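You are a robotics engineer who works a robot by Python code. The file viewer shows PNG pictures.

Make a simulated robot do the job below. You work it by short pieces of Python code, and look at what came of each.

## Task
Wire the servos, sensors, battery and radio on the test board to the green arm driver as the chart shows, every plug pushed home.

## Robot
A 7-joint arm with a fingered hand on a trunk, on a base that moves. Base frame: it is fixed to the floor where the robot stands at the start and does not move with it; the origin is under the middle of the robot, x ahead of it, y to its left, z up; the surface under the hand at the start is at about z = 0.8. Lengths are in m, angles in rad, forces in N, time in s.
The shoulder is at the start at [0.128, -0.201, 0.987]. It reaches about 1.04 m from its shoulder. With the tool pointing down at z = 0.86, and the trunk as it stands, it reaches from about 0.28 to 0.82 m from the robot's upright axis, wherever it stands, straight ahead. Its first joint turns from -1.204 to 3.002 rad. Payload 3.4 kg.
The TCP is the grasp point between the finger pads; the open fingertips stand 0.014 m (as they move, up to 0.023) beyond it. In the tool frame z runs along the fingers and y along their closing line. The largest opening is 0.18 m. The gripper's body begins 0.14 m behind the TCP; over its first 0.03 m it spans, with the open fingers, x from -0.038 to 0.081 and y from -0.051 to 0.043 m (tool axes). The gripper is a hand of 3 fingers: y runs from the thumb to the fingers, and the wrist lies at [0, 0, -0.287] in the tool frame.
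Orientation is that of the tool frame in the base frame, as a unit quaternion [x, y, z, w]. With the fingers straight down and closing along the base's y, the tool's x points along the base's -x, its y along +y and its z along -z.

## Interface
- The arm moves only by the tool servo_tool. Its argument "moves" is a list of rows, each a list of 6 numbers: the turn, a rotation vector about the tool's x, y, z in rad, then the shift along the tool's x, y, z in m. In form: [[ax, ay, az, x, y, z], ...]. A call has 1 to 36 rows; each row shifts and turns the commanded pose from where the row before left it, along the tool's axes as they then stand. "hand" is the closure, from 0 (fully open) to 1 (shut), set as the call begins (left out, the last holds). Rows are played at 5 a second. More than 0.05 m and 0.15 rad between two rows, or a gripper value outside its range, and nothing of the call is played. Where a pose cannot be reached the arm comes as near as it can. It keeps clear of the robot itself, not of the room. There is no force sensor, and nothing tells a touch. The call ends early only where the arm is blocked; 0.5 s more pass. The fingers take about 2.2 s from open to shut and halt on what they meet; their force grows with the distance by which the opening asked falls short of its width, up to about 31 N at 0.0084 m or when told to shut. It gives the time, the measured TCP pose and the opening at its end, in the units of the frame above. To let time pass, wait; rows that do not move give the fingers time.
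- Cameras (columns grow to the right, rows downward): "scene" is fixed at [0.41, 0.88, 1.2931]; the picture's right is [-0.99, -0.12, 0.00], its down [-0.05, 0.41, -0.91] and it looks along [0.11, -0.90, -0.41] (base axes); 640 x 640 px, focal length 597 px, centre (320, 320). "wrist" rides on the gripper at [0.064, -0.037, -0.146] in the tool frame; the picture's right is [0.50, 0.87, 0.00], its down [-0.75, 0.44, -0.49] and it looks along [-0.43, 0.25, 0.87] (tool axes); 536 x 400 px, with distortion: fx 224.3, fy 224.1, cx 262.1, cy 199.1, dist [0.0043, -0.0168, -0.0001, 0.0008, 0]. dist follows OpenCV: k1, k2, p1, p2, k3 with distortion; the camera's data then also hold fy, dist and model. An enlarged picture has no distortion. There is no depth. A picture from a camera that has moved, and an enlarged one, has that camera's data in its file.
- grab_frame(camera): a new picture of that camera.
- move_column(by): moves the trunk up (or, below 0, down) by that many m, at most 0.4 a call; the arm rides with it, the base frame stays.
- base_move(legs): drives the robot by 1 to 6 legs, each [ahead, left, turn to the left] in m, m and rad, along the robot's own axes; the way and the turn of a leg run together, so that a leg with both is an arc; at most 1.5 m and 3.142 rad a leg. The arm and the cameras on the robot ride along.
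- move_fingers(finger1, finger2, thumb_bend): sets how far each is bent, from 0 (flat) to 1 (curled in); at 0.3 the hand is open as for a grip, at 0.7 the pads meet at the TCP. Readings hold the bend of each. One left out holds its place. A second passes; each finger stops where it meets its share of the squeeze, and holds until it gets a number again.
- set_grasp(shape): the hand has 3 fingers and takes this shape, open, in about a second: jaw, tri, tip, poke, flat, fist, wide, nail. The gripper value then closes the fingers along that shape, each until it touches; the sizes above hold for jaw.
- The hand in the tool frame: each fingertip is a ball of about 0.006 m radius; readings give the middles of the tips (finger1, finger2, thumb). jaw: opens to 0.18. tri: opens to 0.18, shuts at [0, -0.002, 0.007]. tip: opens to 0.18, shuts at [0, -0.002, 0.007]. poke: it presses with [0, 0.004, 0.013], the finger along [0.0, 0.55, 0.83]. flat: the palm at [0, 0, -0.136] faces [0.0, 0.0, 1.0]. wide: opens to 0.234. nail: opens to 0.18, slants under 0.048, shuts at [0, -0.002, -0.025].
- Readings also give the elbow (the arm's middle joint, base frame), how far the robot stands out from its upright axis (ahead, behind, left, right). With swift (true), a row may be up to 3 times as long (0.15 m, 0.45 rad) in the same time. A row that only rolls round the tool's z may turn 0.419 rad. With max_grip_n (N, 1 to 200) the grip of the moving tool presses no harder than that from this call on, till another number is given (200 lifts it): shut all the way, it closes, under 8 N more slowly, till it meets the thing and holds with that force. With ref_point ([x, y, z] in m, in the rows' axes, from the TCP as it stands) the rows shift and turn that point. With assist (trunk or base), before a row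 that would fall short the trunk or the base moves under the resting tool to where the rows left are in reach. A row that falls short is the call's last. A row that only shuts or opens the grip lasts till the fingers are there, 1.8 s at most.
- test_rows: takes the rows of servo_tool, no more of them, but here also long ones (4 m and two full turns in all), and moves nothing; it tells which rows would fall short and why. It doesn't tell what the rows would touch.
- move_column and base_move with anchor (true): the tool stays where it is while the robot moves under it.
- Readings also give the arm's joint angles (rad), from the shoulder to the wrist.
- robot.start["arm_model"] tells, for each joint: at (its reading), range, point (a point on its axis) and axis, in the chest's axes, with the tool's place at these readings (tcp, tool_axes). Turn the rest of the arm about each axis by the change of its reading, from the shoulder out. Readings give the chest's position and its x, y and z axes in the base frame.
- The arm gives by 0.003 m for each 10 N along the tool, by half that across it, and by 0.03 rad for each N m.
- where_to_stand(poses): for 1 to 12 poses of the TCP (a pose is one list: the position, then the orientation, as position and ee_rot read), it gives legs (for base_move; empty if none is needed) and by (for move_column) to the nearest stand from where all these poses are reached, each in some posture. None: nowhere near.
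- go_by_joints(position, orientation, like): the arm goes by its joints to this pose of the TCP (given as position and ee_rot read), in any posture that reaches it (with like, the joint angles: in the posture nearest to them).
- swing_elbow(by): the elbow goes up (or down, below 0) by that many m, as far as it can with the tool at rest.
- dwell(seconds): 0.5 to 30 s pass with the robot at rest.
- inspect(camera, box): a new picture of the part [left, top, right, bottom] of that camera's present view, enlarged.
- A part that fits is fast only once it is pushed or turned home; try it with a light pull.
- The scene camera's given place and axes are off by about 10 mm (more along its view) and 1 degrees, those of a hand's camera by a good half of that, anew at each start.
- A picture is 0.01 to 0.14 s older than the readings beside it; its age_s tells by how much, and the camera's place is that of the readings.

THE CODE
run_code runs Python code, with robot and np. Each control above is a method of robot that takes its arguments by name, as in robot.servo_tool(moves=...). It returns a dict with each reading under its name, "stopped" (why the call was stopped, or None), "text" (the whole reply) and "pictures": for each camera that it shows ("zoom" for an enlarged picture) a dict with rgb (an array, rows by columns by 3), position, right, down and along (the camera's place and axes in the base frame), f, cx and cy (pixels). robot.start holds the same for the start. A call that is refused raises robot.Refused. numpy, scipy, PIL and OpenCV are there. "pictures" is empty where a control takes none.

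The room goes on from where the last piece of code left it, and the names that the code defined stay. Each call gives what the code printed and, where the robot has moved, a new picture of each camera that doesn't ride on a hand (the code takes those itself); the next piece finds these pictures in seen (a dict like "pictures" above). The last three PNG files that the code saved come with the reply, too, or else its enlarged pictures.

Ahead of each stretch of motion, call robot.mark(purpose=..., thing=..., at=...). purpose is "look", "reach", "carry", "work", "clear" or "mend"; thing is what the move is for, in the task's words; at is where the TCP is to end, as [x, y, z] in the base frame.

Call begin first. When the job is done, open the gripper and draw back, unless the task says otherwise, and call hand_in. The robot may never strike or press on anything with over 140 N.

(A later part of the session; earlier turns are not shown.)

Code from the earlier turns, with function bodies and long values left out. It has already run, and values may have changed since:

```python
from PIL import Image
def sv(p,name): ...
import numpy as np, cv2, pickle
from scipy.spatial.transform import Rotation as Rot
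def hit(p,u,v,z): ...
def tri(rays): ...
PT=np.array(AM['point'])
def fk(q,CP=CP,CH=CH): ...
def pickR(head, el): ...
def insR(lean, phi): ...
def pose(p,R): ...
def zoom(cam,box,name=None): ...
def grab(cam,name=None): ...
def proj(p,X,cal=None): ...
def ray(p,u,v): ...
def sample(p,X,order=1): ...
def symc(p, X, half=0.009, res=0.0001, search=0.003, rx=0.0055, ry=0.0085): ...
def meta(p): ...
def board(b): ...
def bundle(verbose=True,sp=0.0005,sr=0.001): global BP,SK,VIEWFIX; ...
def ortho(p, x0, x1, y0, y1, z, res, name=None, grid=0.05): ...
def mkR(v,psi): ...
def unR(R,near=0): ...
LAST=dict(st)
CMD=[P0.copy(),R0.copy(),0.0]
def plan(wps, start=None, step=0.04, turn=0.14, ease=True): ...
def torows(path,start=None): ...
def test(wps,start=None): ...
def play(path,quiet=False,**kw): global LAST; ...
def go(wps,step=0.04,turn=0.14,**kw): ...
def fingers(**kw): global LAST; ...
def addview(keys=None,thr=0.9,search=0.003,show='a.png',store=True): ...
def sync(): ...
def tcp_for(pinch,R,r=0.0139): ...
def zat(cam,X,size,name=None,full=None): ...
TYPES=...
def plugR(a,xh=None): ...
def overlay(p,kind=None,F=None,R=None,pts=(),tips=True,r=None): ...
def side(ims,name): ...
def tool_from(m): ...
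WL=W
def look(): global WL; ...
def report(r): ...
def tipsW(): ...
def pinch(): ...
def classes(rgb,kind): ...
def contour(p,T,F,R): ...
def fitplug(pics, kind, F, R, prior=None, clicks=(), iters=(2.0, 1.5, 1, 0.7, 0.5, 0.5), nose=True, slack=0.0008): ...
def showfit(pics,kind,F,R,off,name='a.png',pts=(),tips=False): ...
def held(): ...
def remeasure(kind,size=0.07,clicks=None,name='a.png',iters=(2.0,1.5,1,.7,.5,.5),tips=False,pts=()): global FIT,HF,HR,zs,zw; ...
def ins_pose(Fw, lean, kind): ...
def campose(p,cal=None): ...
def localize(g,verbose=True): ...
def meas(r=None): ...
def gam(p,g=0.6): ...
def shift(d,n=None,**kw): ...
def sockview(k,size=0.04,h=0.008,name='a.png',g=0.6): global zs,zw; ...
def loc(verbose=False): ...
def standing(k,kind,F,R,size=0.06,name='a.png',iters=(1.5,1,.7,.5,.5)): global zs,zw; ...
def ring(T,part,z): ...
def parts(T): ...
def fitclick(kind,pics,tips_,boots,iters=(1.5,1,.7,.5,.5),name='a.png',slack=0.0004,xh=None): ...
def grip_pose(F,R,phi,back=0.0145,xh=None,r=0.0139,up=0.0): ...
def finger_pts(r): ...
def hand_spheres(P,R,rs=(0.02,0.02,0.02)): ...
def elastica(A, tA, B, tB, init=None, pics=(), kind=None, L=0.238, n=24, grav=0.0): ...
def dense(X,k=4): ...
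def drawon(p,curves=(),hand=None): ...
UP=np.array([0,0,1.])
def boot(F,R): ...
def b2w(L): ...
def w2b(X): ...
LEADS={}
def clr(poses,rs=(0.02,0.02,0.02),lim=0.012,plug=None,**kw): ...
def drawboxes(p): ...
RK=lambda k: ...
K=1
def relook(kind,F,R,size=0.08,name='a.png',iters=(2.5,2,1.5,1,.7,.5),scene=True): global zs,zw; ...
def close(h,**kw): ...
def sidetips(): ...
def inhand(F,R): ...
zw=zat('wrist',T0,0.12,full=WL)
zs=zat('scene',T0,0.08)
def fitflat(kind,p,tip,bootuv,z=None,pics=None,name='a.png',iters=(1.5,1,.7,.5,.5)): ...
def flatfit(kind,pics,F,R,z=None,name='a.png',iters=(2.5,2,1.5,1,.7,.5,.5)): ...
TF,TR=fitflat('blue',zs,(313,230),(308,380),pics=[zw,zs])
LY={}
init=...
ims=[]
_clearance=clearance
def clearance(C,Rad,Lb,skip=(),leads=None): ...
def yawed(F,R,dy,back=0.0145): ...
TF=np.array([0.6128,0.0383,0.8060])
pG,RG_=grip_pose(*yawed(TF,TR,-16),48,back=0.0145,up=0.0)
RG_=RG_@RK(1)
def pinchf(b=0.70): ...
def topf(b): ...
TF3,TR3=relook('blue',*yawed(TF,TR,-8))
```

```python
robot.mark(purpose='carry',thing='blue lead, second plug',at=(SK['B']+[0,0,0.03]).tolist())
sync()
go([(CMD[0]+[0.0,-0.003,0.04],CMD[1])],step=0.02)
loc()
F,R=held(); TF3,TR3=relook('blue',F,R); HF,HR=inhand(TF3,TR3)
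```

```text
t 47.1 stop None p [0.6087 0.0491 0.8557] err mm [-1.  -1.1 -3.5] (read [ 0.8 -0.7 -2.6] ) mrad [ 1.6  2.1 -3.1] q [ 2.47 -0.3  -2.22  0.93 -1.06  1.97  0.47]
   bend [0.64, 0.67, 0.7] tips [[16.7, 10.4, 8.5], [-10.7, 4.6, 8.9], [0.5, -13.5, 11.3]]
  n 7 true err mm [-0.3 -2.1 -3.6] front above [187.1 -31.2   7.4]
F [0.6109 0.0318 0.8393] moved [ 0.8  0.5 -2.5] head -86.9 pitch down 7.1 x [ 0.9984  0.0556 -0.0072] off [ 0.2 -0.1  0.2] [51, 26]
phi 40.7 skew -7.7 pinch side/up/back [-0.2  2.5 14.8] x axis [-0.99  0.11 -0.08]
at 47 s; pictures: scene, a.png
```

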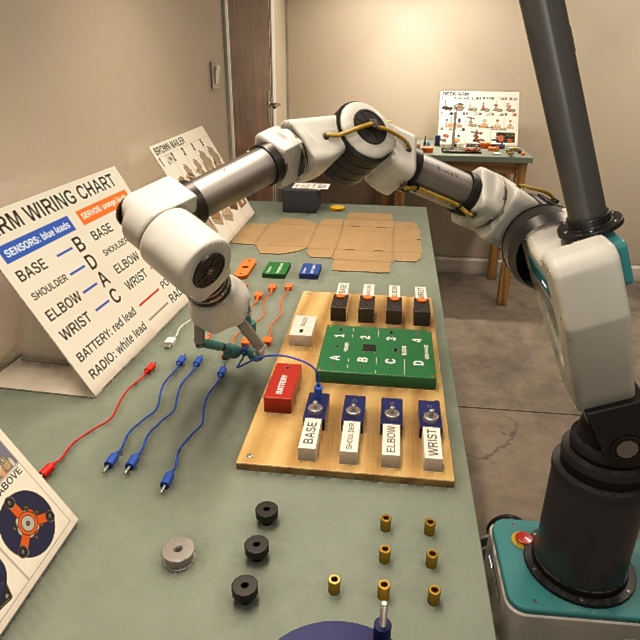

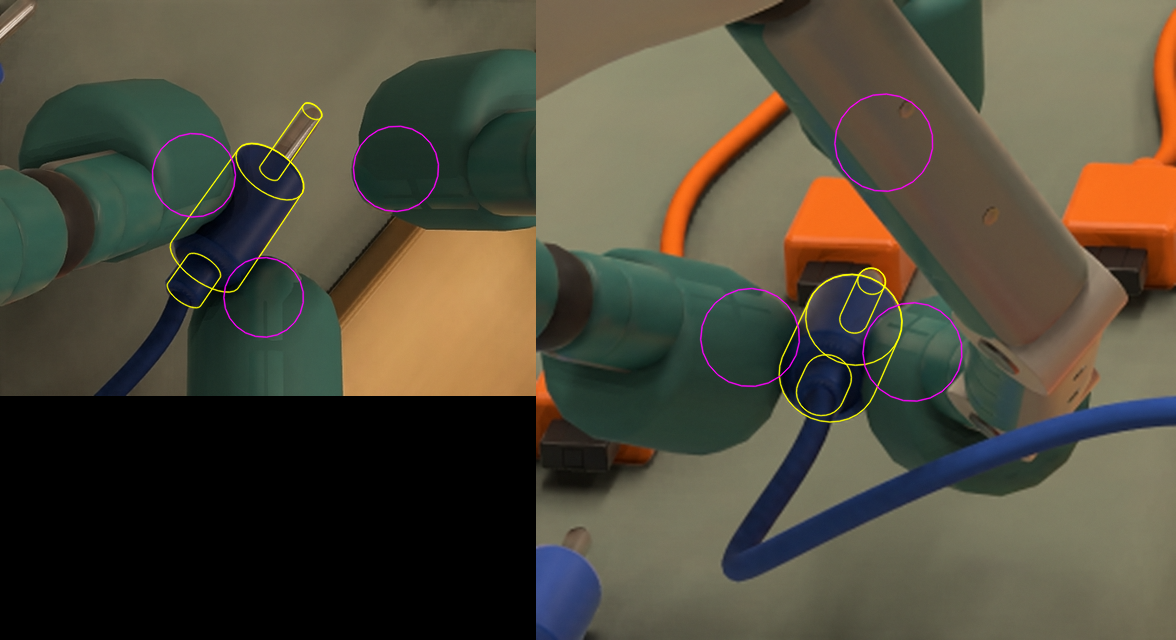

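```python
def ins_pose(Fw,lean,kind):
    Rn=insR(lean,40)@RK(K); a=Rn@HR[:,2]; ax=np.cross(a,[0,0,-1.]); ang=np.arctan2(np.linalg.norm(ax),-a[2])
    R=Rot.from_rotvec(ax/np.linalg.norm(ax)*ang).as_matrix()@Rn
    if not TYPES[kind]['round']:
        x=R@HR[:,0]; d=(np.pi/2+BP[2])-np.arctan2(x[1],x[0]); d=(d+np.pi/2)%np.pi-np.pi/2
        R=Rot.from_rotvec([0,0,d]).as_matrix()@R
    return np.asarray(Fw)-R@HF,R
def rsnow(): return tuple(np.hypot(*np.array(LAST['fingertips'])[:,:2].T))
def blend(Ra,psa,Rb,psb,t):
    v0,p0=unR(Ra,psa); v1,p1=unR(Rb,psb); ps=p0+(p1-p0)*t; return mkR(v0+(v1-v0)*t,ps),np.degrees(ps)
def leadcheck(path,A,every=3,L=0.238):
    # predicted lead from the seated plug A to the held plug: span and clearance to the hand
    out=[]
    for ps in path[::-1][::every][::-1]:
        B,tB=boot(ps[0]+ps[1]@HF,ps[1]@HR); X=elastica(A,UP,B,tB,n=14,L=L); C,Rad,Lb=hand_spheres(ps[0],ps[1],rsnow())
        D=np.linalg.norm(C[:,None]-dense(X)[None,:-5],axis=2).min(1)-Rad; out.append((round(np.linalg.norm(A-B),3),round(D.min()*1e3),Lb[D.argmin()]))
    return [(float(a),b,c) for a,b,c in out]
tgt=SK['B']; sync()
for lean in (-110,-125,-140):
    pI,RI=ins_pose(tgt+[0,0,0.0195],lean,'blue'); Rm,pm=blend(CMD[1],CMD[2],RI,np.radians(90),0.5)
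    wps=[(np.array([0.53,0.045,0.90]),Rm,pm),(pI+[0,0,0.015],RI,90),(pI,RI)]
    path=plan(wps,step=0.03); print(lean,len(path),clr(path,rs=rsnow(),plug='blue',skip=['b1']),clr([(pI-[0,0,0.012],RI)],rs=rsnow(),skip=['b1']),test(wps)); print(leadcheck(path,SK['nBASE']+0.0255*UP))
```

```text
-110 13 {'driver': (5.8, 'tip', 12)} {'driver': (1.6, 'f0.0', 0), 'chip': (3.2, 'f0.1', 0)} (4, 'every row is in reach')
[(0.159, 5, 'f1.2'), (0.132, 18, 'f1.0'), (0.111, 18, 'f1.0'), (0.106, 18, 'f1.0'), (0.113, 19, 'f1.0')]
-125 13 {'driver': (5.8, 'tip', 12)} {'driver': (1.6, 'f0.0', 0)} (5, 'every row is in reach')
[(0.159, 5, 'f1.2'), (0.134, 18, 'f1.0'), (0.113, 18, 'f1.0'), (0.106, 18, 'f1.0'), (0.113, 19, 'f1.0')]
-140 14 {'driver': (5.8, 'tip', 13)} {'driver': (1.6, 'f0.0', 0)} (5, 'every row is in reach')
[(0.152, 12, 'f1.2'), (0.131, 18, 'f1.0'), (0.112, 19, 'f1.0'), (0.107, 18, 'f1.0'), (0.113, 19, 'f1.0')]
at 47 s; pictures: scene
```

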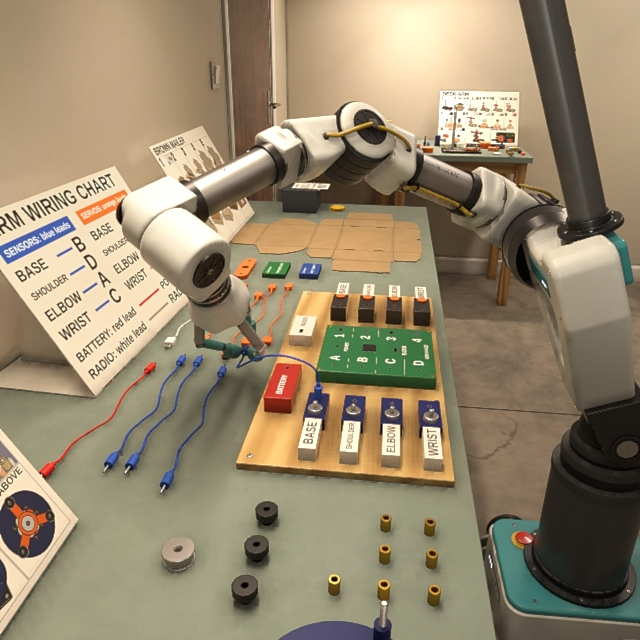

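```python
LEAN=-125
pI,RI=ins_pose(tgt+[0,0,0.0215],LEAN,'blue'); Rm,pm=blend(CMD[1],CMD[2],RI,np.radians(90),0.5)
go([(np.array([0.53,0.045,0.90]),Rm,pm),(pI+[0,0,0.015],RI,90),(pI,RI)],step=0.03)
def hover(k,kind,size=0.06,iters=(3,2.5,2,1.5,1,.7,.5,.5),clicks=None,name='a.png',fresh=True):
    global zw,zs,HF,HR,FIT
    if fresh:
        loc(); c=SK[k]+[0,0,0.021 if kind=='blue' else 0.017]; zw=zat('wrist',c,size*1.25,full=WL); zs=zat('scene',c,size)
    F,R=held(); T=TYPES[kind]
    cl=[(dict(w=zw,s=zs)[c],L,uv) for c,L,uv in clicks or ()]
    F,R,off,n=fitplug([zw,zs],kind,F,R,iters=iters,slack=0.0002,clicks=cl); HF,HR=inhand(F,R); FIT=(F,R)
    x=R[:,0]; yaw=(np.degrees(np.arctan2(x[1],x[0])-np.pi/2-BP[2])+90)%180-90
    print('tip offset',np.round((F+T['nl']*R[:,2]-SK[k])*1e3,1),'top leans',np.round(-np.degrees(R[:2,2]),1),'' if T['round'] else f'yaw {yaw:.1f}',n)
    side([overlay(gam(p,0.7),kind,F,R,pts=[SK[k]],tips=False) for p in (zw,zs)],name)
hover('B','blue')
```

```text
t 51.0 stop None p [0.4155 0.0506 0.8747] err mm [ 0.7 -0.5  0.5] (read [ 2.6 -0.6  0.4] ) mrad [0.9 3.6 5.2] q [ 2.58  0.84 -1.76  2.47 -1.46  0.81  1.86]
   bend [0.64, 0.67, 0.7] tips [[16.7, 10.4, 8.5], [-10.7, 4.6, 8.9], [0.5, -13.5, 11.3]]
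  n 7 true err mm [ 0.6 -0.7  0.1] front above [ 0.5 -0.6 21.6]
phi 43.4 skew -5.0 pinch side/up/back [ 0.2  2.2 14.6] x axis [-1.    0.08 -0.05]
tip offset [-1.1 -1.5  7.8] top leans [4.  0.8]  [52, 37]
at 51 s; pictures: scene, a.png
```

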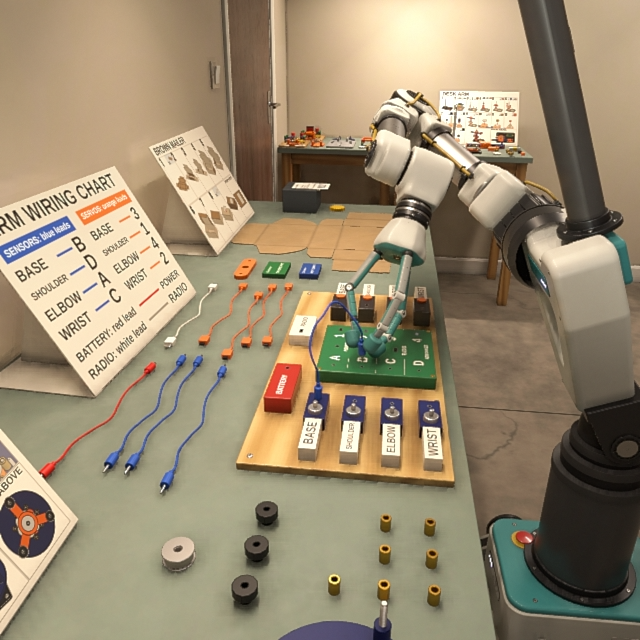

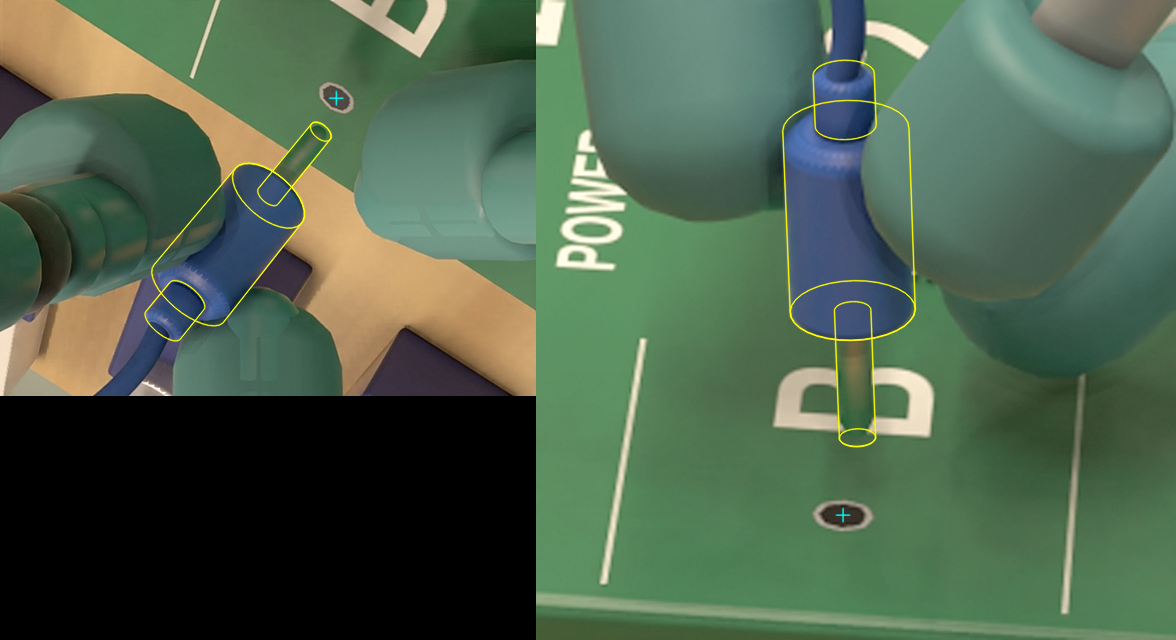

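```python
def upright(Fw,kind):
    P,Rt=meas(); a=Rt@HR[:,2]; ax=np.cross(a,[0,0,-1.]); R=Rot.from_rotvec(ax/max(np.linalg.norm(ax),1e-9)*np.arctan2(np.linalg.norm(ax),-a[2])).as_matrix()@Rt
    if not TYPES[kind]['round']:
        x=R@HR[:,0]; d=(np.pi/2+BP[2])-np.arctan2(x[1],x[0]); d=(d+np.pi/2)%np.pi-np.pi/2; R=Rot.from_rotvec([0,0,d]).as_matrix()@R
    return np.asarray(Fw)-R@HF,R
def to_mouth(k,kind,h=0.0015):
    sync(); p,R=upright(SK[k]+[0,0,TYPES[kind]['nl']+h],kind); psi=unR(R,CMD[2])[1]; dz=(CMD[0]-p)[2]
    play([(p+[0,0,max(dz*0.6,0.002)],R,psi),(p,R,psi)] if Rot.from_matrix(R@CMD[1].T).magnitude()<0.14 else plan([(p+[0,0,0.003],R),(p,R)],step=0.01))
robot.mark(purpose='work',thing='blue plug into driver socket B',at=(meas()[0]-[0,0,0.014]).tolist())
to_mouth('B','blue'); hover('B','blue',iters=(1.5,1,.7,.5,.5))
```

```text
t 52.0 stop None p [0.4152 0.0535 0.8688] err mm [0.9 1.9 1.4] (read [1.7 1.4 2. ] ) mrad [-1.7  1.7  1.3] q [ 2.66  0.82 -1.82  2.52 -1.58  0.76  1.97]
   bend [0.64, 0.67, 0.7] tips [[16.7, 10.4, 8.5], [-10.7, 4.6, 8.9], [0.5, -13.5, 11.3]]
  n 8 true err mm [1.9 1.8 0.8] front above [ 1.8  1.7 16.2]
phi 41.1 skew -3.1 pinch side/up/back [ 0.5  2.  14.8] x axis [-1.    0.06 -0.02]
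tip offset [1.9 2.8 2.2] top leans [ 0.3 -2.8]  [49, 39]
at 52 s; pictures: scene, a.png
```

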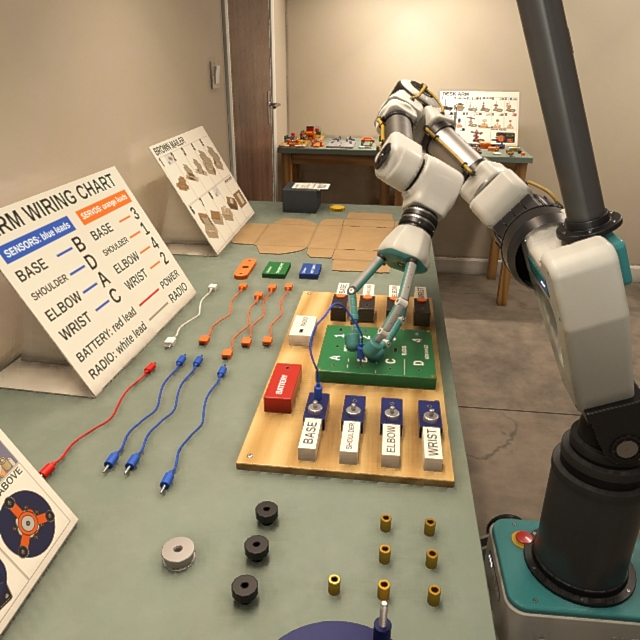

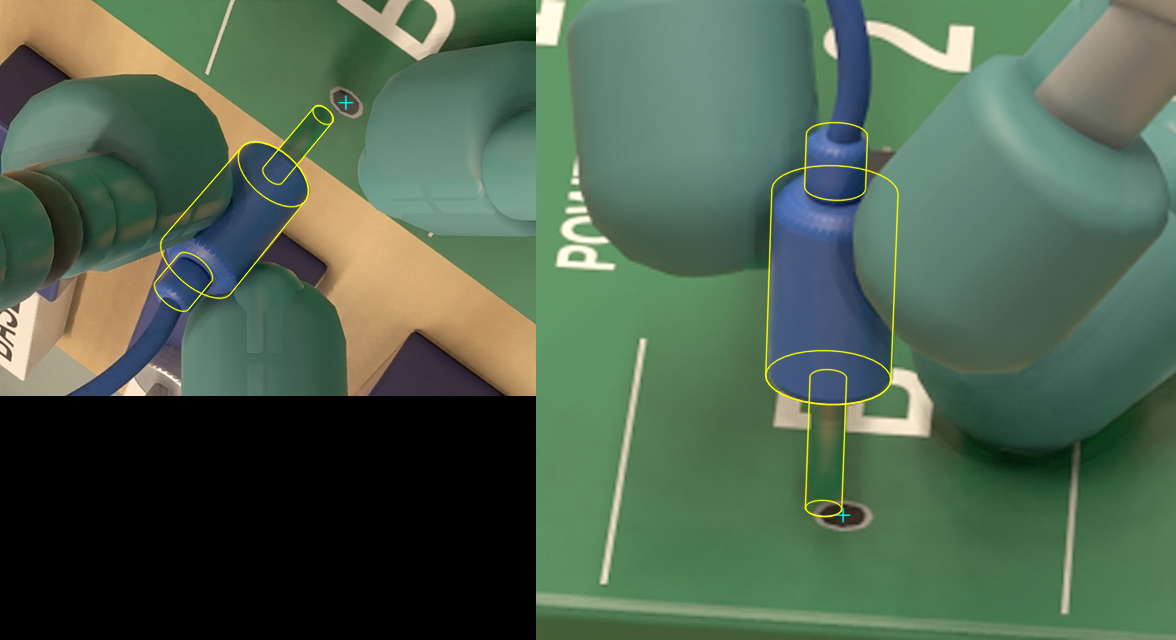

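```python
sync(); print(test([(CMD[0]+[-0.002,-0.0025,-0.009],CMD[1])]))
shift([-0.0018,-0.0024,-0.0008],1); hover('B','blue',iters=(1.5,1,.7,.5,.5))
```

```text
(1, 'would fall short: row 1 (row 1: joint 4 at its end (1 is at the shoulder); short by 0.011 m and 0.0 rad; the last pose is in reach with the trunk moved by 0.05 m; with assist the robot looks for a place from which the rows are in reach)')
t 52.3 stop None p [0.4152 0.0535 0.8689] err mm [0.9 2.6 1.5] (read [1.6 2.  2. ] ) mrad [1.7 0.6 1.1] q [ 2.66  0.82 -1.82  2.52 -1.58  0.76  1.97]
   bend [0.64, 0.67, 0.7] tips [[16.7, 10.4, 8.5], [-10.7, 4.6, 8.9], [0.5, -13.5, 11.3]]
  n 8 true err mm [1.6 2.3 0.9] front above [ 1.7  2.  16.3]
phi 43.2 skew -4.6 pinch side/up/back [ 0.3  2.3 14.6] x axis [-1.    0.07 -0.04]
tip offset [1.7 1.7 2.3] top leans [ 0.2 -0.1]  [49, 41]
at 52 s; pictures: scene, a.png
```

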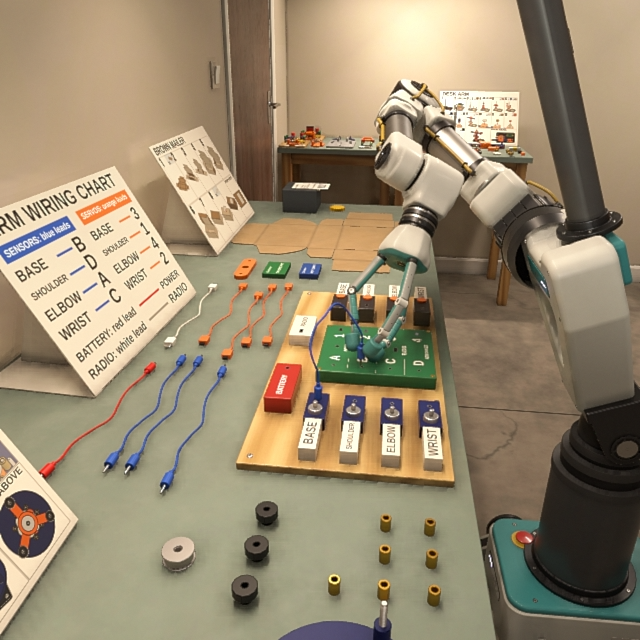

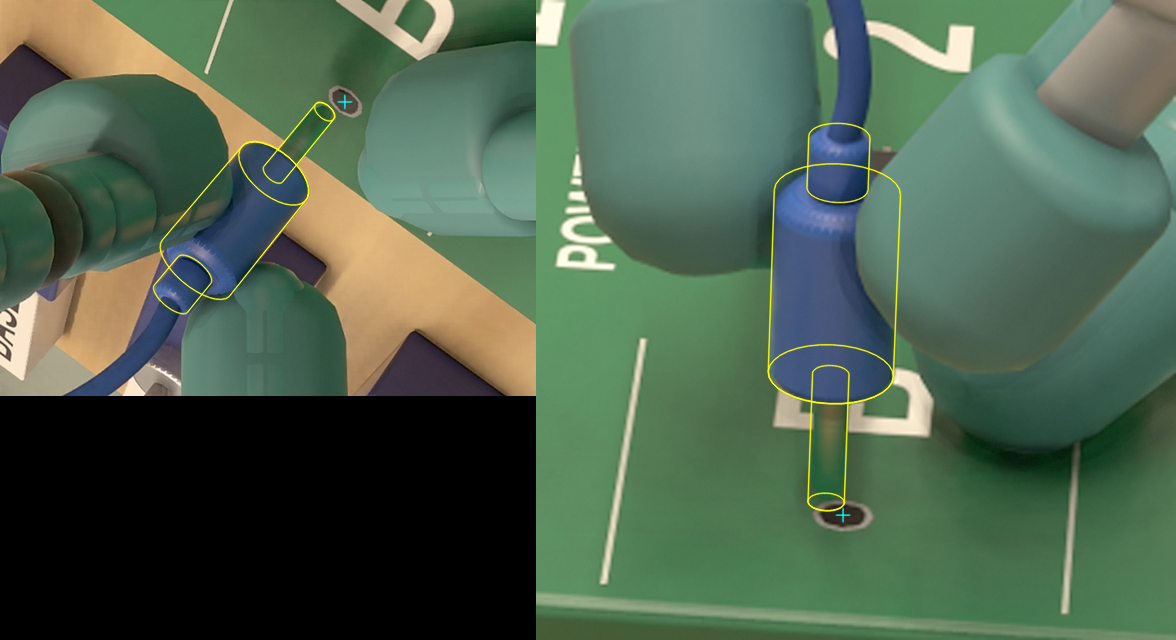

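```python
def shoulder(r=None):
    r=r or LAST; return np.array(r['chest position'])+np.array(r['chest axes']).T@PT[1]
def wdist(p,R): return np.linalg.norm(p-0.287*R[:,2]-shoulder())
sync(); print(wdist(*meas()))
Q=Rot.from_rotvec([0,0,np.radians(17)]).as_matrix(); R2=Q@CMD[1]; p2=tgt+[0,0,0.0185]-R2@HF
print(wdist(p2,R2),wdist(p2-[0,0,0.012],R2),clr([(p2-[0,0,0.0105],R2)],rs=rsnow(),skip=['b1']),test([(p2,R2),(p2-[0,0,0.012],R2)]))
go([(p2,R2)],step=0.01); hover('B','blue',iters=(2,1.5,1,.7,.5,.5))
```

```text
0.22573043161602344
0.2697159281558596 0.2659270283542573 {'driver': (0.9, 'f0.0', 0), 'chip': (0.6, 'f0.1', 0)} (1, 'every row is in reach')
t 53.7 stop None p [0.4185 0.0477 0.8715] err mm [ 0.8 -1.7  1.1] (read [ 1.1 -0.8  0.2] ) mrad [11.9  5.6  1.3] q [ 2.47  0.96 -1.82  2.4  -1.26  0.72  1.23]
   bend [0.64, 0.67, 0.7] tips [[16.7, 10.4, 8.5], [-10.3, 4.9, 10.3], [0.5, -13.5, 11.3]]
  n 5 true err mm [ 0.1 -0.6 -0.3] front above [ 0.  -0.4 18.3]
phi 44.6 skew -5.5 pinch side/up/back [ 0.1  2.2 13.9] x axis [-0.99  0.08 -0.05]
tip offset [-0.1 -0.8  4.3] top leans [0. 1.]  [54, 39]
at 54 s; pictures: scene, a.png
```

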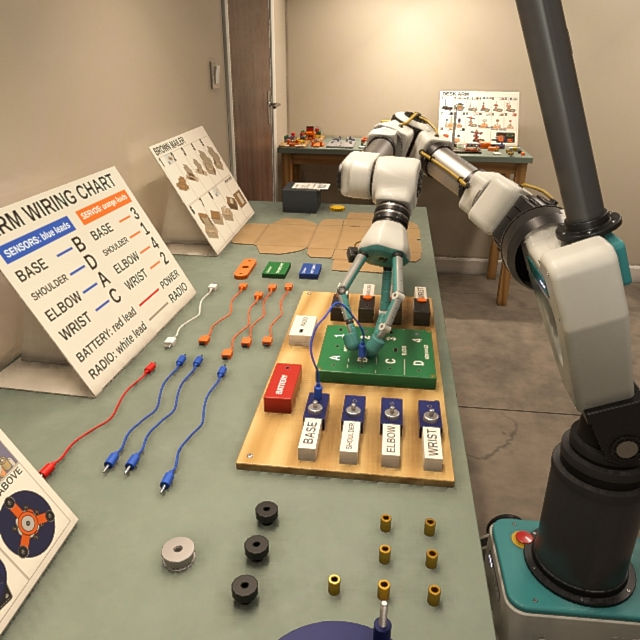

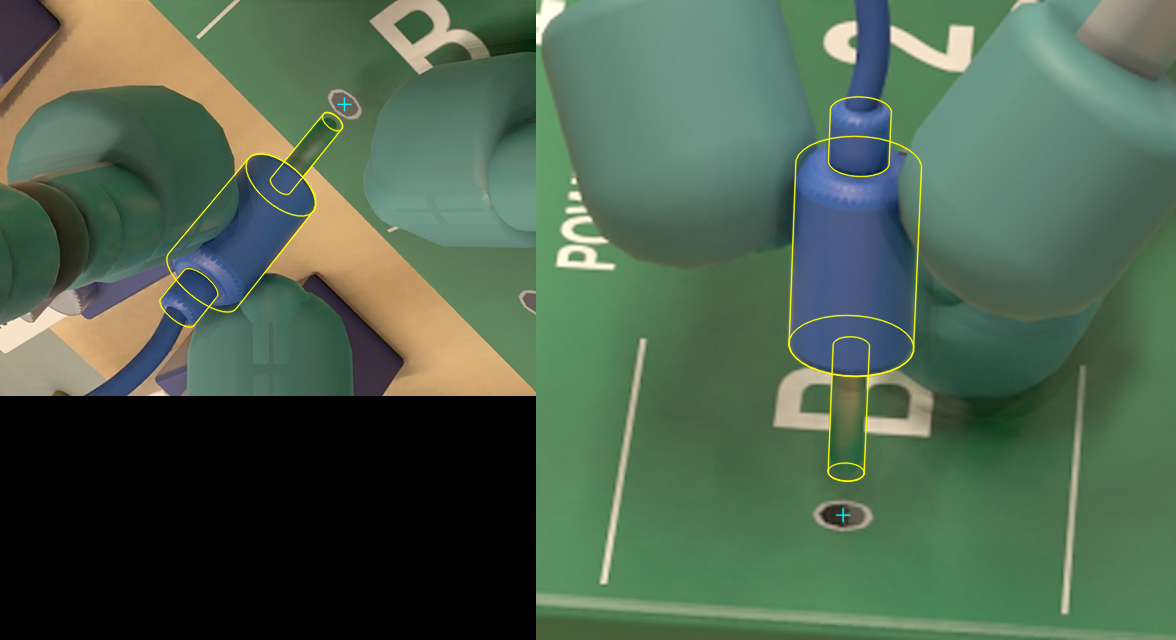

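```python
def start_in(k,kind,depth,gain=1.0):
    sync(); F,R=held(); tip=F+TYPES[kind]['nl']*R[:,2]-SK[k]; d=np.array([-tip[0]*gain,-tip[1]*gain,0]); c=CMD[0].copy()
    zs_=[tip[2]*0.4,tip[2]-0.0005,tip[2]+depth*0.45,tip[2]+depth]
    play([(c+d-[0,0,z],CMD[1],CMD[2]) for z in zs_])
start_in('B','blue',0.006); loc()
F1,R1=standing('B','blue',*held(),iters=(2.5,2,1.5,1,.7,.5))
```

```text
t 55.1 stop None p [0.417  0.0502 0.8612] err mm [-1.   0.5  1.3] (read [-0.2 -0.9  1.4] ) mrad [-4.5 -0.3  2.4] q [ 2.48  0.94 -1.85  2.41 -1.29  0.7   1.24]
   bend [0.64, 0.67, 0.7] tips [[16.7, 10.4, 8.5], [-9.4, 3.5, 9.9], [0.8, -12.8, 11.3]]
  n 6 true err mm [-0.   0.1  0.1] front above [0.  0.3 8.1]
front [ 0.3  0.6 10.5] top leans deg [1.3 3.5] [19, 23]
at 55 s; pictures: scene, a.png
```

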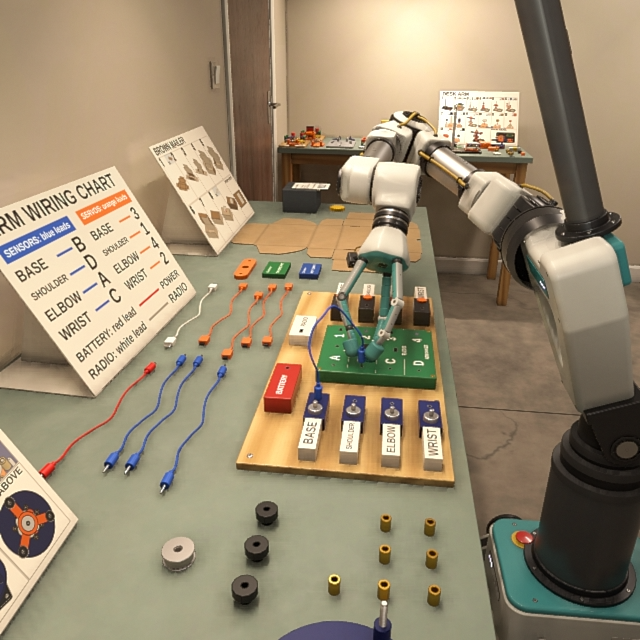

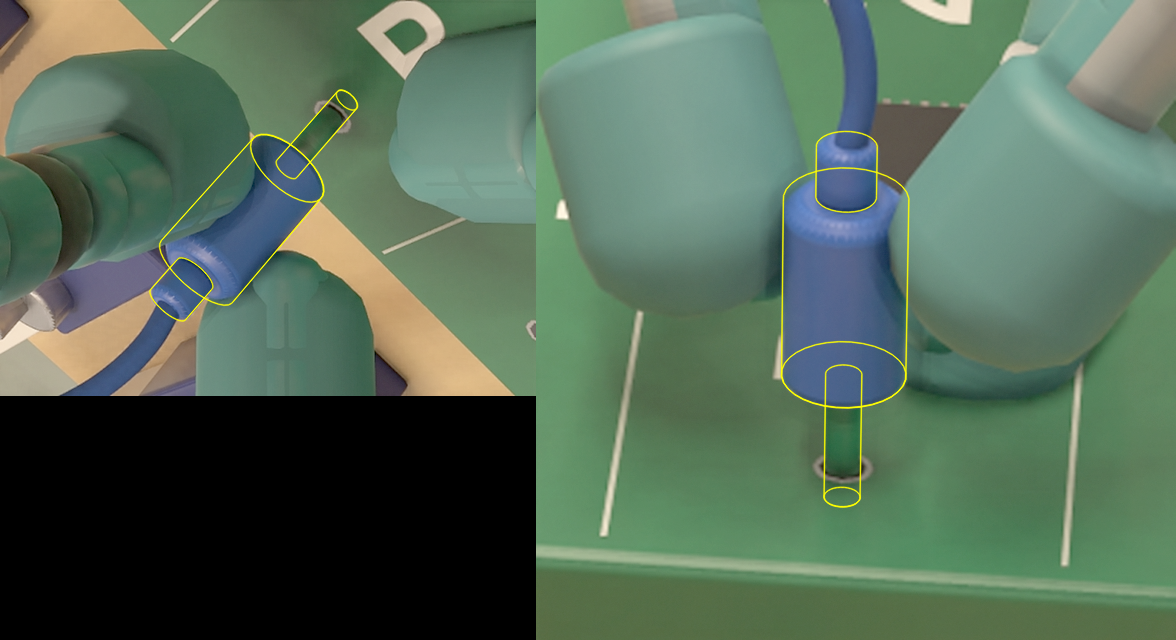

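```python
HF,HR=inhand(F1,R1)
fingers(thumb_bend=0.74,finger2=0.74,finger1=0.67); print(LAST['finger_gap']); loc()
F1,R1=standing('B','blue',F1,R1,iters=(2.5,2,1.5,1,.7,.5)); HF,HR=inhand(F1,R1)
```

```text
phi 47.1 skew -4.8 pinch side/up/back [-0.1  3.4 11.2] x axis [-1.    0.07 -0.05]
t 56.1 stop None p [0.4169 0.0504 0.8608] err mm [-1.1  0.8  0.9] (read [-0.3 -0.6  1.1] ) mrad [-4.9  0.5  2.7] q [ 2.48  0.94 -1.85  2.41 -1.29  0.7   1.24]
   bend [0.67, 0.7, 0.73] tips [[11.6, 7.0, 6.7], [-4.2, 6.8, 6.7], [0.2, 0.0, 5.5]]
0.0
  n 6 true err mm [-1.1  0.8  0.9] front above [-0.8  1.3 11.3]
front [ 0.2  0.6 10.5] top leans deg [1.3 3.5] []
phi 47.1 skew -4.9 pinch side/up/back [ 7.6  9.9 11.2] x axis [-1.    0.07 -0.05]
at 56 s; pictures: scene, a.png
```

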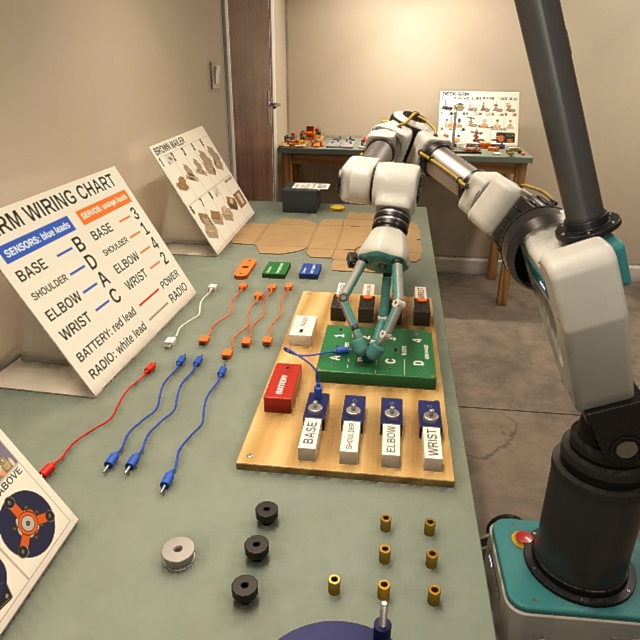

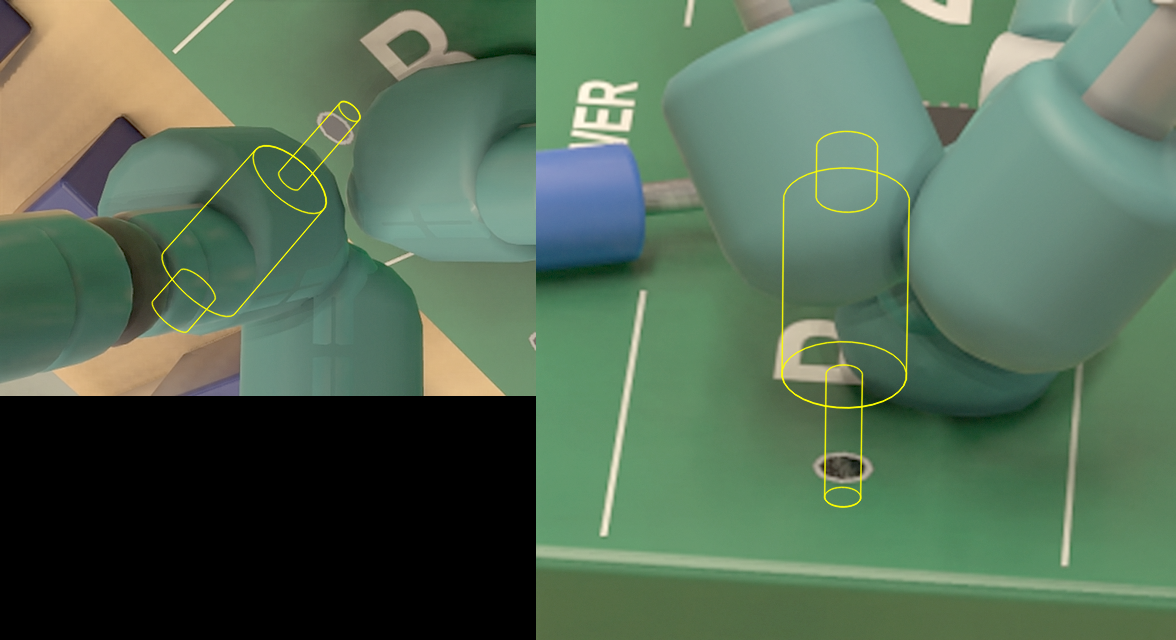

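```python
T0=np.array([0.455,0.02,0.841])
zw=zat('wrist',T0,0.16,full=WL); zs=zat('scene',T0,0.10); zs_=zoom('scene',[250,290,410,430])
side([zw['rgb'],zs['rgb']],'a.png'); side([WL['rgb'],zs_['rgb']],'b.png')
```

```text
at 56 s; pictures: a.png, b.png
```

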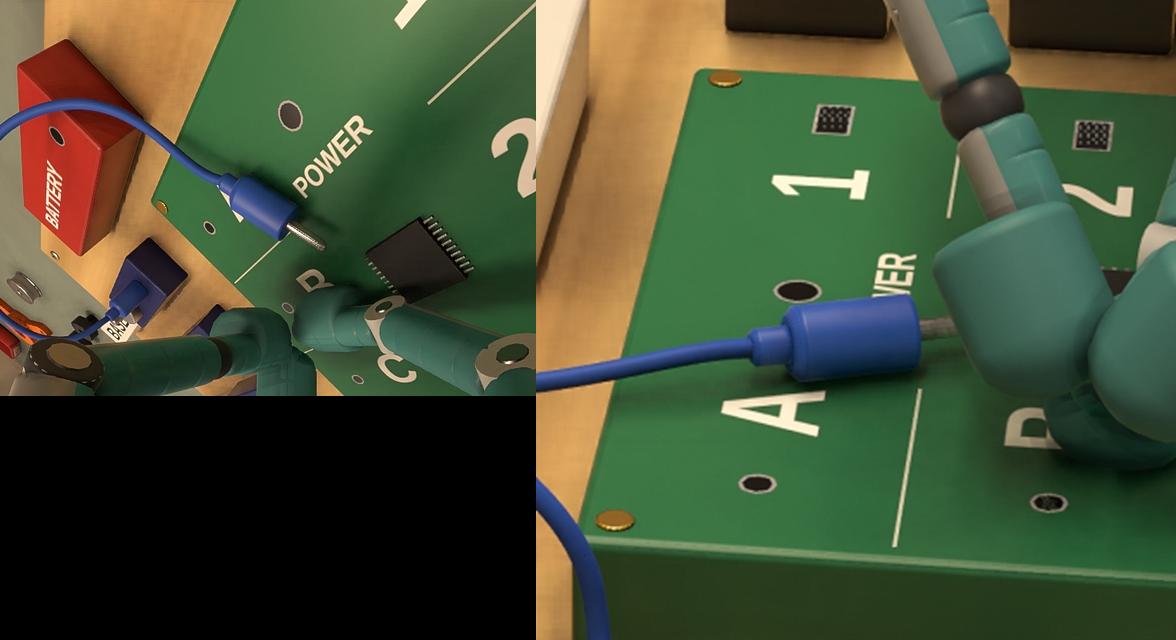

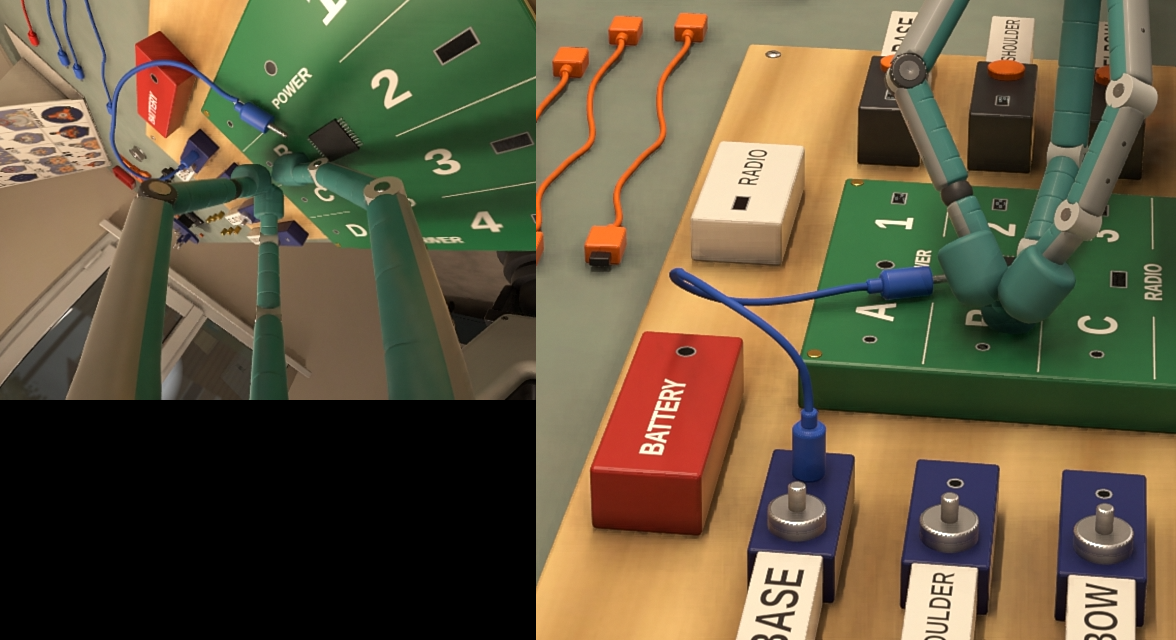

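```python
TF,TR=fitclick('blue',[zw,zs],[(321,246),None],[(221,182),(214,347)])
LEADS['b1']=elastica(SK['nBASE']+0.0255*UP,UP,*boot(TF,TR),init=[[0.51,0.15,0.89],[0.545,0.09,0.875],[0.52,0.04,0.85]],pics=[WL,zs_],kind='blue')
side([drawon(WL,[LEADS['b1']]),drawon(zs_,[LEADS['b1']])],'b.png'); print(LEADS['b1'][::3])
sync(); print(np.degrees(CMD[2]))
for K_ in (0,1):
  for phi in (40,45,50):
    p,R=grip_pose(TF,TR,phi,up=0.0); R=R@RK(K_)
    for near in ((280,) if K_==0 else (40,)):
        print(K_,phi,round(np.degrees(unR(R,np.radians(near))[1])),clr([(p+[0,0,h],R) for h in (0,0.01,0.02,0.04)],lim=0.008),test([(p+[0,0,0.05],R,near),(p,R)]))
```

```text
F [0.4465 0.0207 0.8403] head -160.9 pitch down 0.8 x [ 0.3275 -0.9447  0.0157] off [ 0.   0.1 -0.1] [17, 23]
[[0.4813 0.1571 0.8579]
 [0.4924 0.1561 0.8848]
 [0.5166 0.1456 0.8967]
 [0.5325 0.1223 0.8896]
 [0.5394 0.0961 0.8774]
 [0.5394 0.0718 0.8608]
 [0.5242 0.0525 0.8448]
 [0.4984 0.0394 0.8397]
 [0.4706 0.029  0.8407]]
100.72216422611095
0 40 289 {'driver': (-2.4, 'f0.0', 0), 'lead b1': (7.2, 'f0.2', 0)} (9, 'every row is in reach')
0 45 289 {'driver': (-2.2, 'f0.0', 0)} (9, 'every row is in reach')
0 50 289 {'driver': (-2.0, 'f0.0', 0)} (9, 'every row is in reach')
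1 40 49 {'driver': (-2.4, 'f1.0', 0), 'lead b1': (7.2, 'f1.2', 0)} (5, 'every row is in reach')
1 45 49 {'driver': (-2.2, 'f1.0', 0)} (5, 'every row is in reach')
1 50 49 {'driver': (-2.0, 'f1.0', 0)} (5, 'every row is in reach')
at 56 s; pictures: scene, a.png, b.png
```

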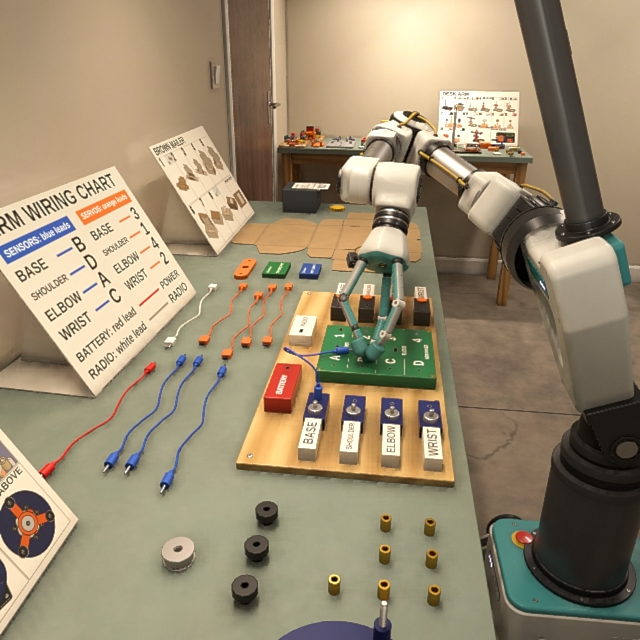

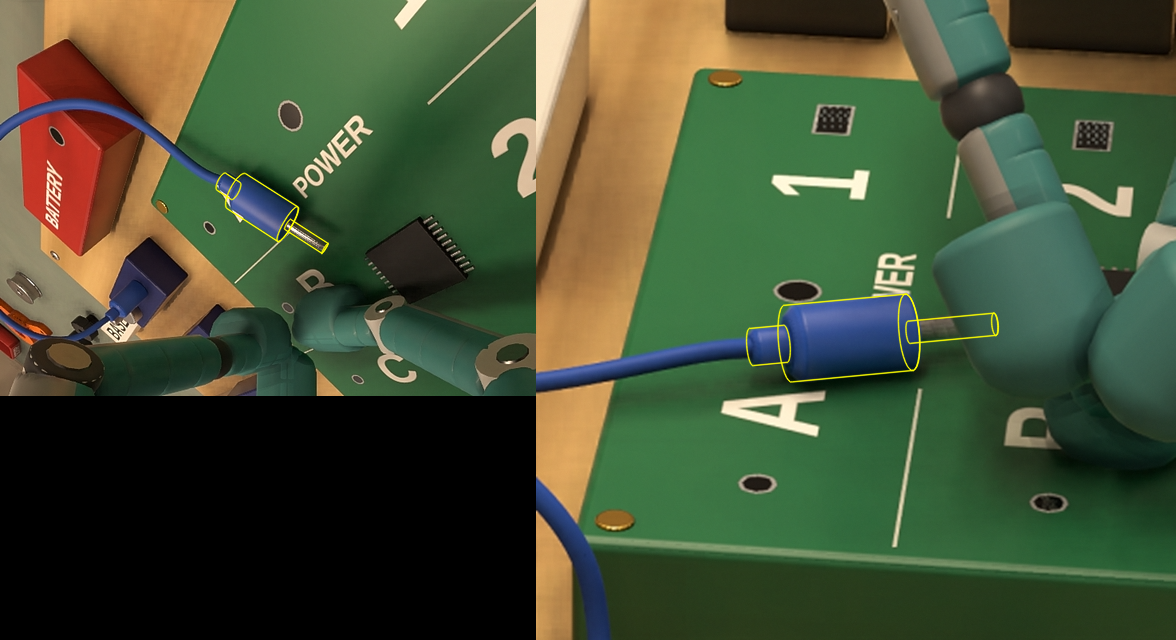

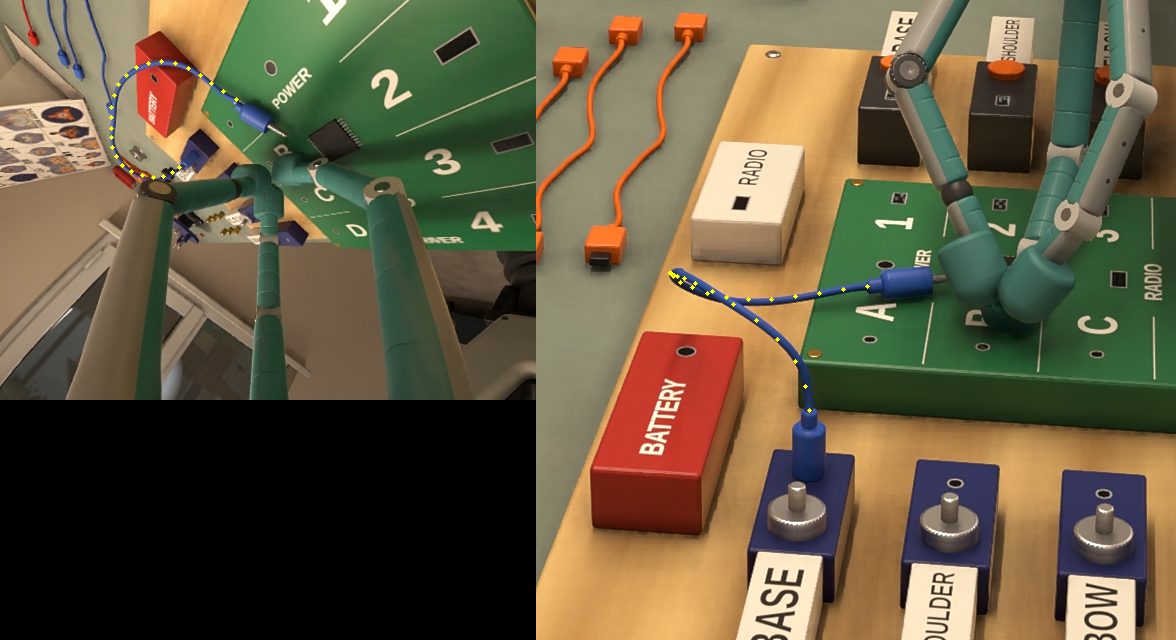

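```python
K=0
pG,RG_=grip_pose(TF,TR,42,up=0.0)
sync(); Rm,pm=blend(CMD[1],CMD[2],RG_,np.radians(289),0.5); Ra,pa=blend(CMD[1],CMD[2],RG_,np.radians(289),0.08)
wps=[(CMD[0]+[0,-0.005,0.03],Ra,pa),(np.array([0.435,0.02,0.91]),Rm,pm),(pG+[0,0,0.04],RG_,289),(pG+[0,0,0.018],RG_)]
path=plan(wps); print(len(path),clr(path[1:],lim=0.015),test(wps+[(pG,RG_)]))
HF,HR=RG_.T@(TF-pG),RG_.T@TR
pI,RI=ins_pose(tgt+[0,0,0.008],180,'blue'); print(wdist(pI,RI),test(wps[2:3]+[(pG,RG_),(pI+[0,0,0.03],RI,270),(pI,RI)]))
```

```text
26 {} (9, 'every row is in reach')
0.29212710331609076 (13, 'every row is in reach')
at 56 s; pictures: scene
```

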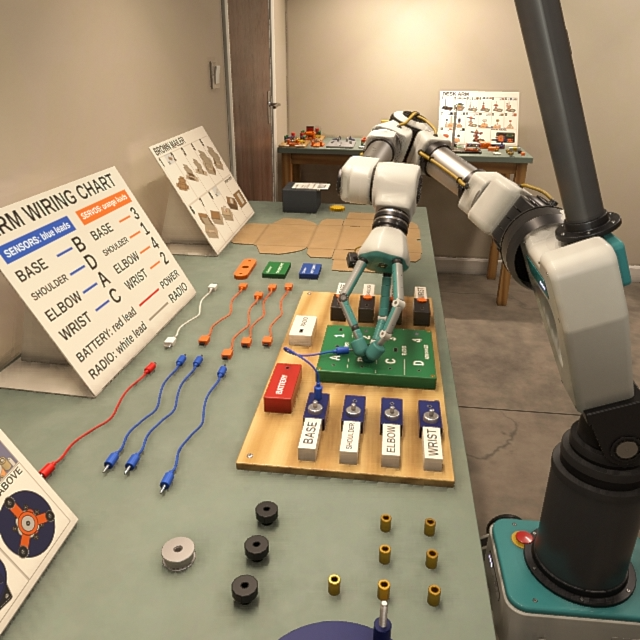

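```python
robot.mark(purpose='mend',thing='blue lead, second plug',at=pG.tolist())
play(path,hand=0.865); loc()
TF2,TR2=relook('blue',TF,TR)
```

```text
t 62.3 stop None p [0.4628 0.0248 0.8669] err mm [ 2.3 -0.8 -1.5] (read [ 1.8 -0.7 -0.9] ) mrad [-6.2 -0.7 -1.6] q [ 2.28  0.14 -1.97  1.29 -0.61  1.98 -2.38]
   bend [0.65, 0.65, 0.64] tips [[16.4, 8.7, 7.8], [-16.0, 8.3, 7.3], [-0.1, -19.0, 7.0]]
  n 9 true err mm [ 0.6 -0.7 -1.2] front above [ 24.  -42.5  22.8]
F [0.446  0.0203 0.8402] moved [-0.5 -0.4 -0.1] head -161.0 pitch down 0.2 x [ 0.3258 -0.9453  0.016 ] off [ 0.2  0.  -0.1] [21, 35]
at 62 s; pictures: scene, a.png
```

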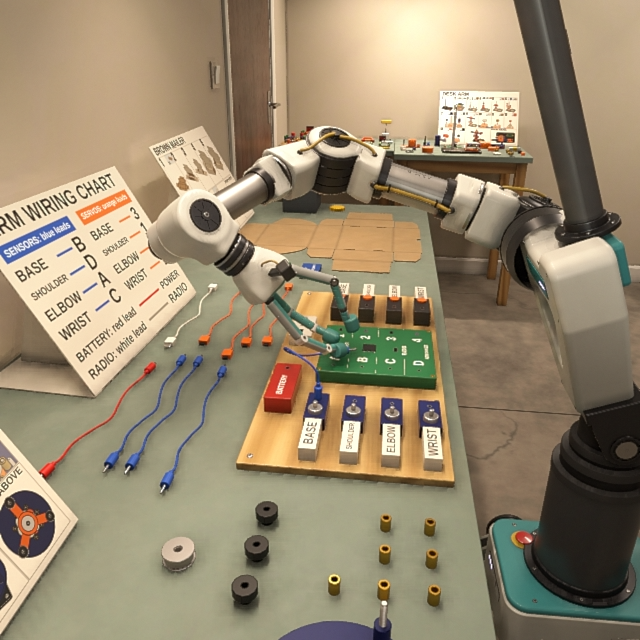

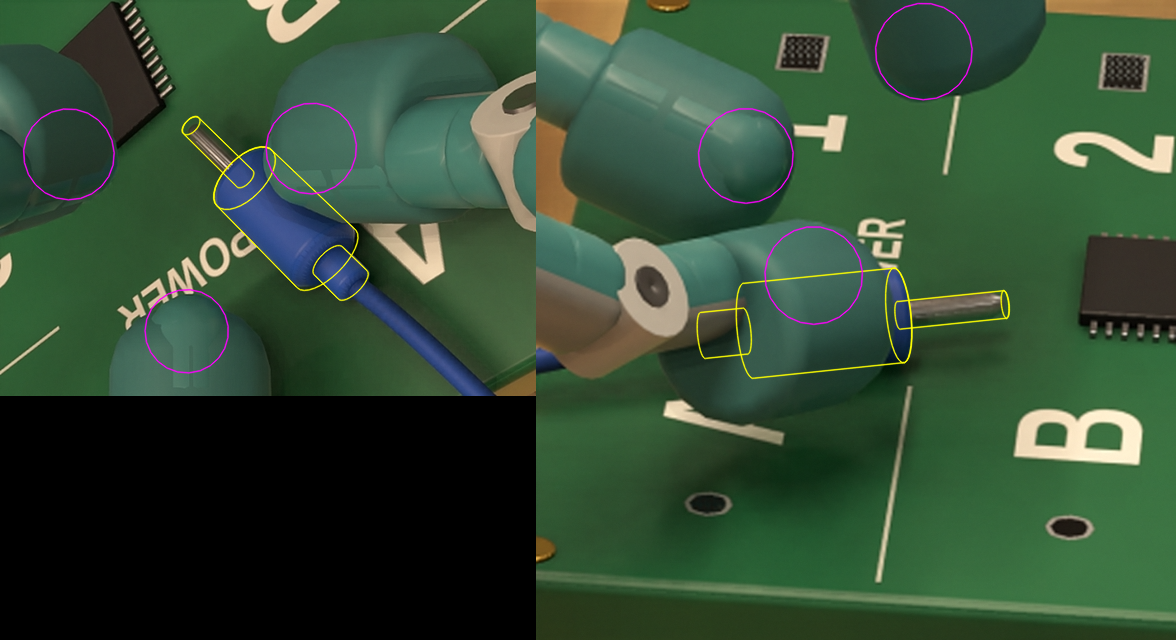

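```python
TF,TR=TF2,TR2
pG,RG_=grip_pose(TF,plugR([TR[0,2],TR[1,2],0]),42,back=0.015,up=-0.001)
sync(); go([(pG,RG_)],step=0.008); loc(); print('tips z',np.round((tipsW()[:,2]-SK['B'][2])*1e3,1))
pinchf(); loc(); print(LAST['finger_gap'],'tips z',np.round((tipsW()[:,2]-SK['B'][2])*1e3,1))
TF3,TR3=relook('blue',TF+0.002*TR[:,2],TR); HF,HR=inhand(TF3,TR3)
```

```text
t 63.6 stop None p [0.4618 0.0246 0.8512] err mm [ 1.1 -0.7  2.1] (read [ 0.3 -0.1  2.4] ) mrad [-1.  -2.6  1.3] q [ 2.25  0.14 -1.98  1.29 -0.62  1.96 -2.39]
   bend [0.66, 0.65, 0.64] tips [[14.5, 6.9, 4.4], [-16.2, 6.7, 7.0], [-0.1, -19.0, 7.0]]
  n 7 true err mm [-0.4  0.1  1.2] front above [ 23.1 -41.9   5.9]
tips z [ 7.8  6.1 25.2]
t 64.8 stop None p [0.4606 0.0251 0.8513] err mm [-0.1 -0.2  2.3] (read [0.4 0.7 2.3] ) mrad [ 0.6 -2.2  1.4] q [ 2.25  0.14 -1.98  1.29 -0.62  1.96 -2.39]
   bend [0.67, 0.67, 0.64] tips [[9.5, 4.1, 9.9], [-11.2, 4.7, 10.4], [-0.1, -19.0, 7.0]]
  n 8 true err mm [-0.9  0.6  1.9] front above [ 22.6 -41.4   6.7]
0.0103 tips z [ 6.9  6.  25.9]
F [0.4434 0.0192 0.8399] moved [-0.8 -0.4 -0.2] head -159.4 pitch down 0.3 x [ 0.3516 -0.936   0.0161] off [ 0.  0. -0.] [14, 37]
phi 41.8 skew -1.6 pinch side/up/back [-0.2  0.9 13.2] x axis [-1.    0.   -0.03]
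at 65 s; pictures: scene, a.png
```

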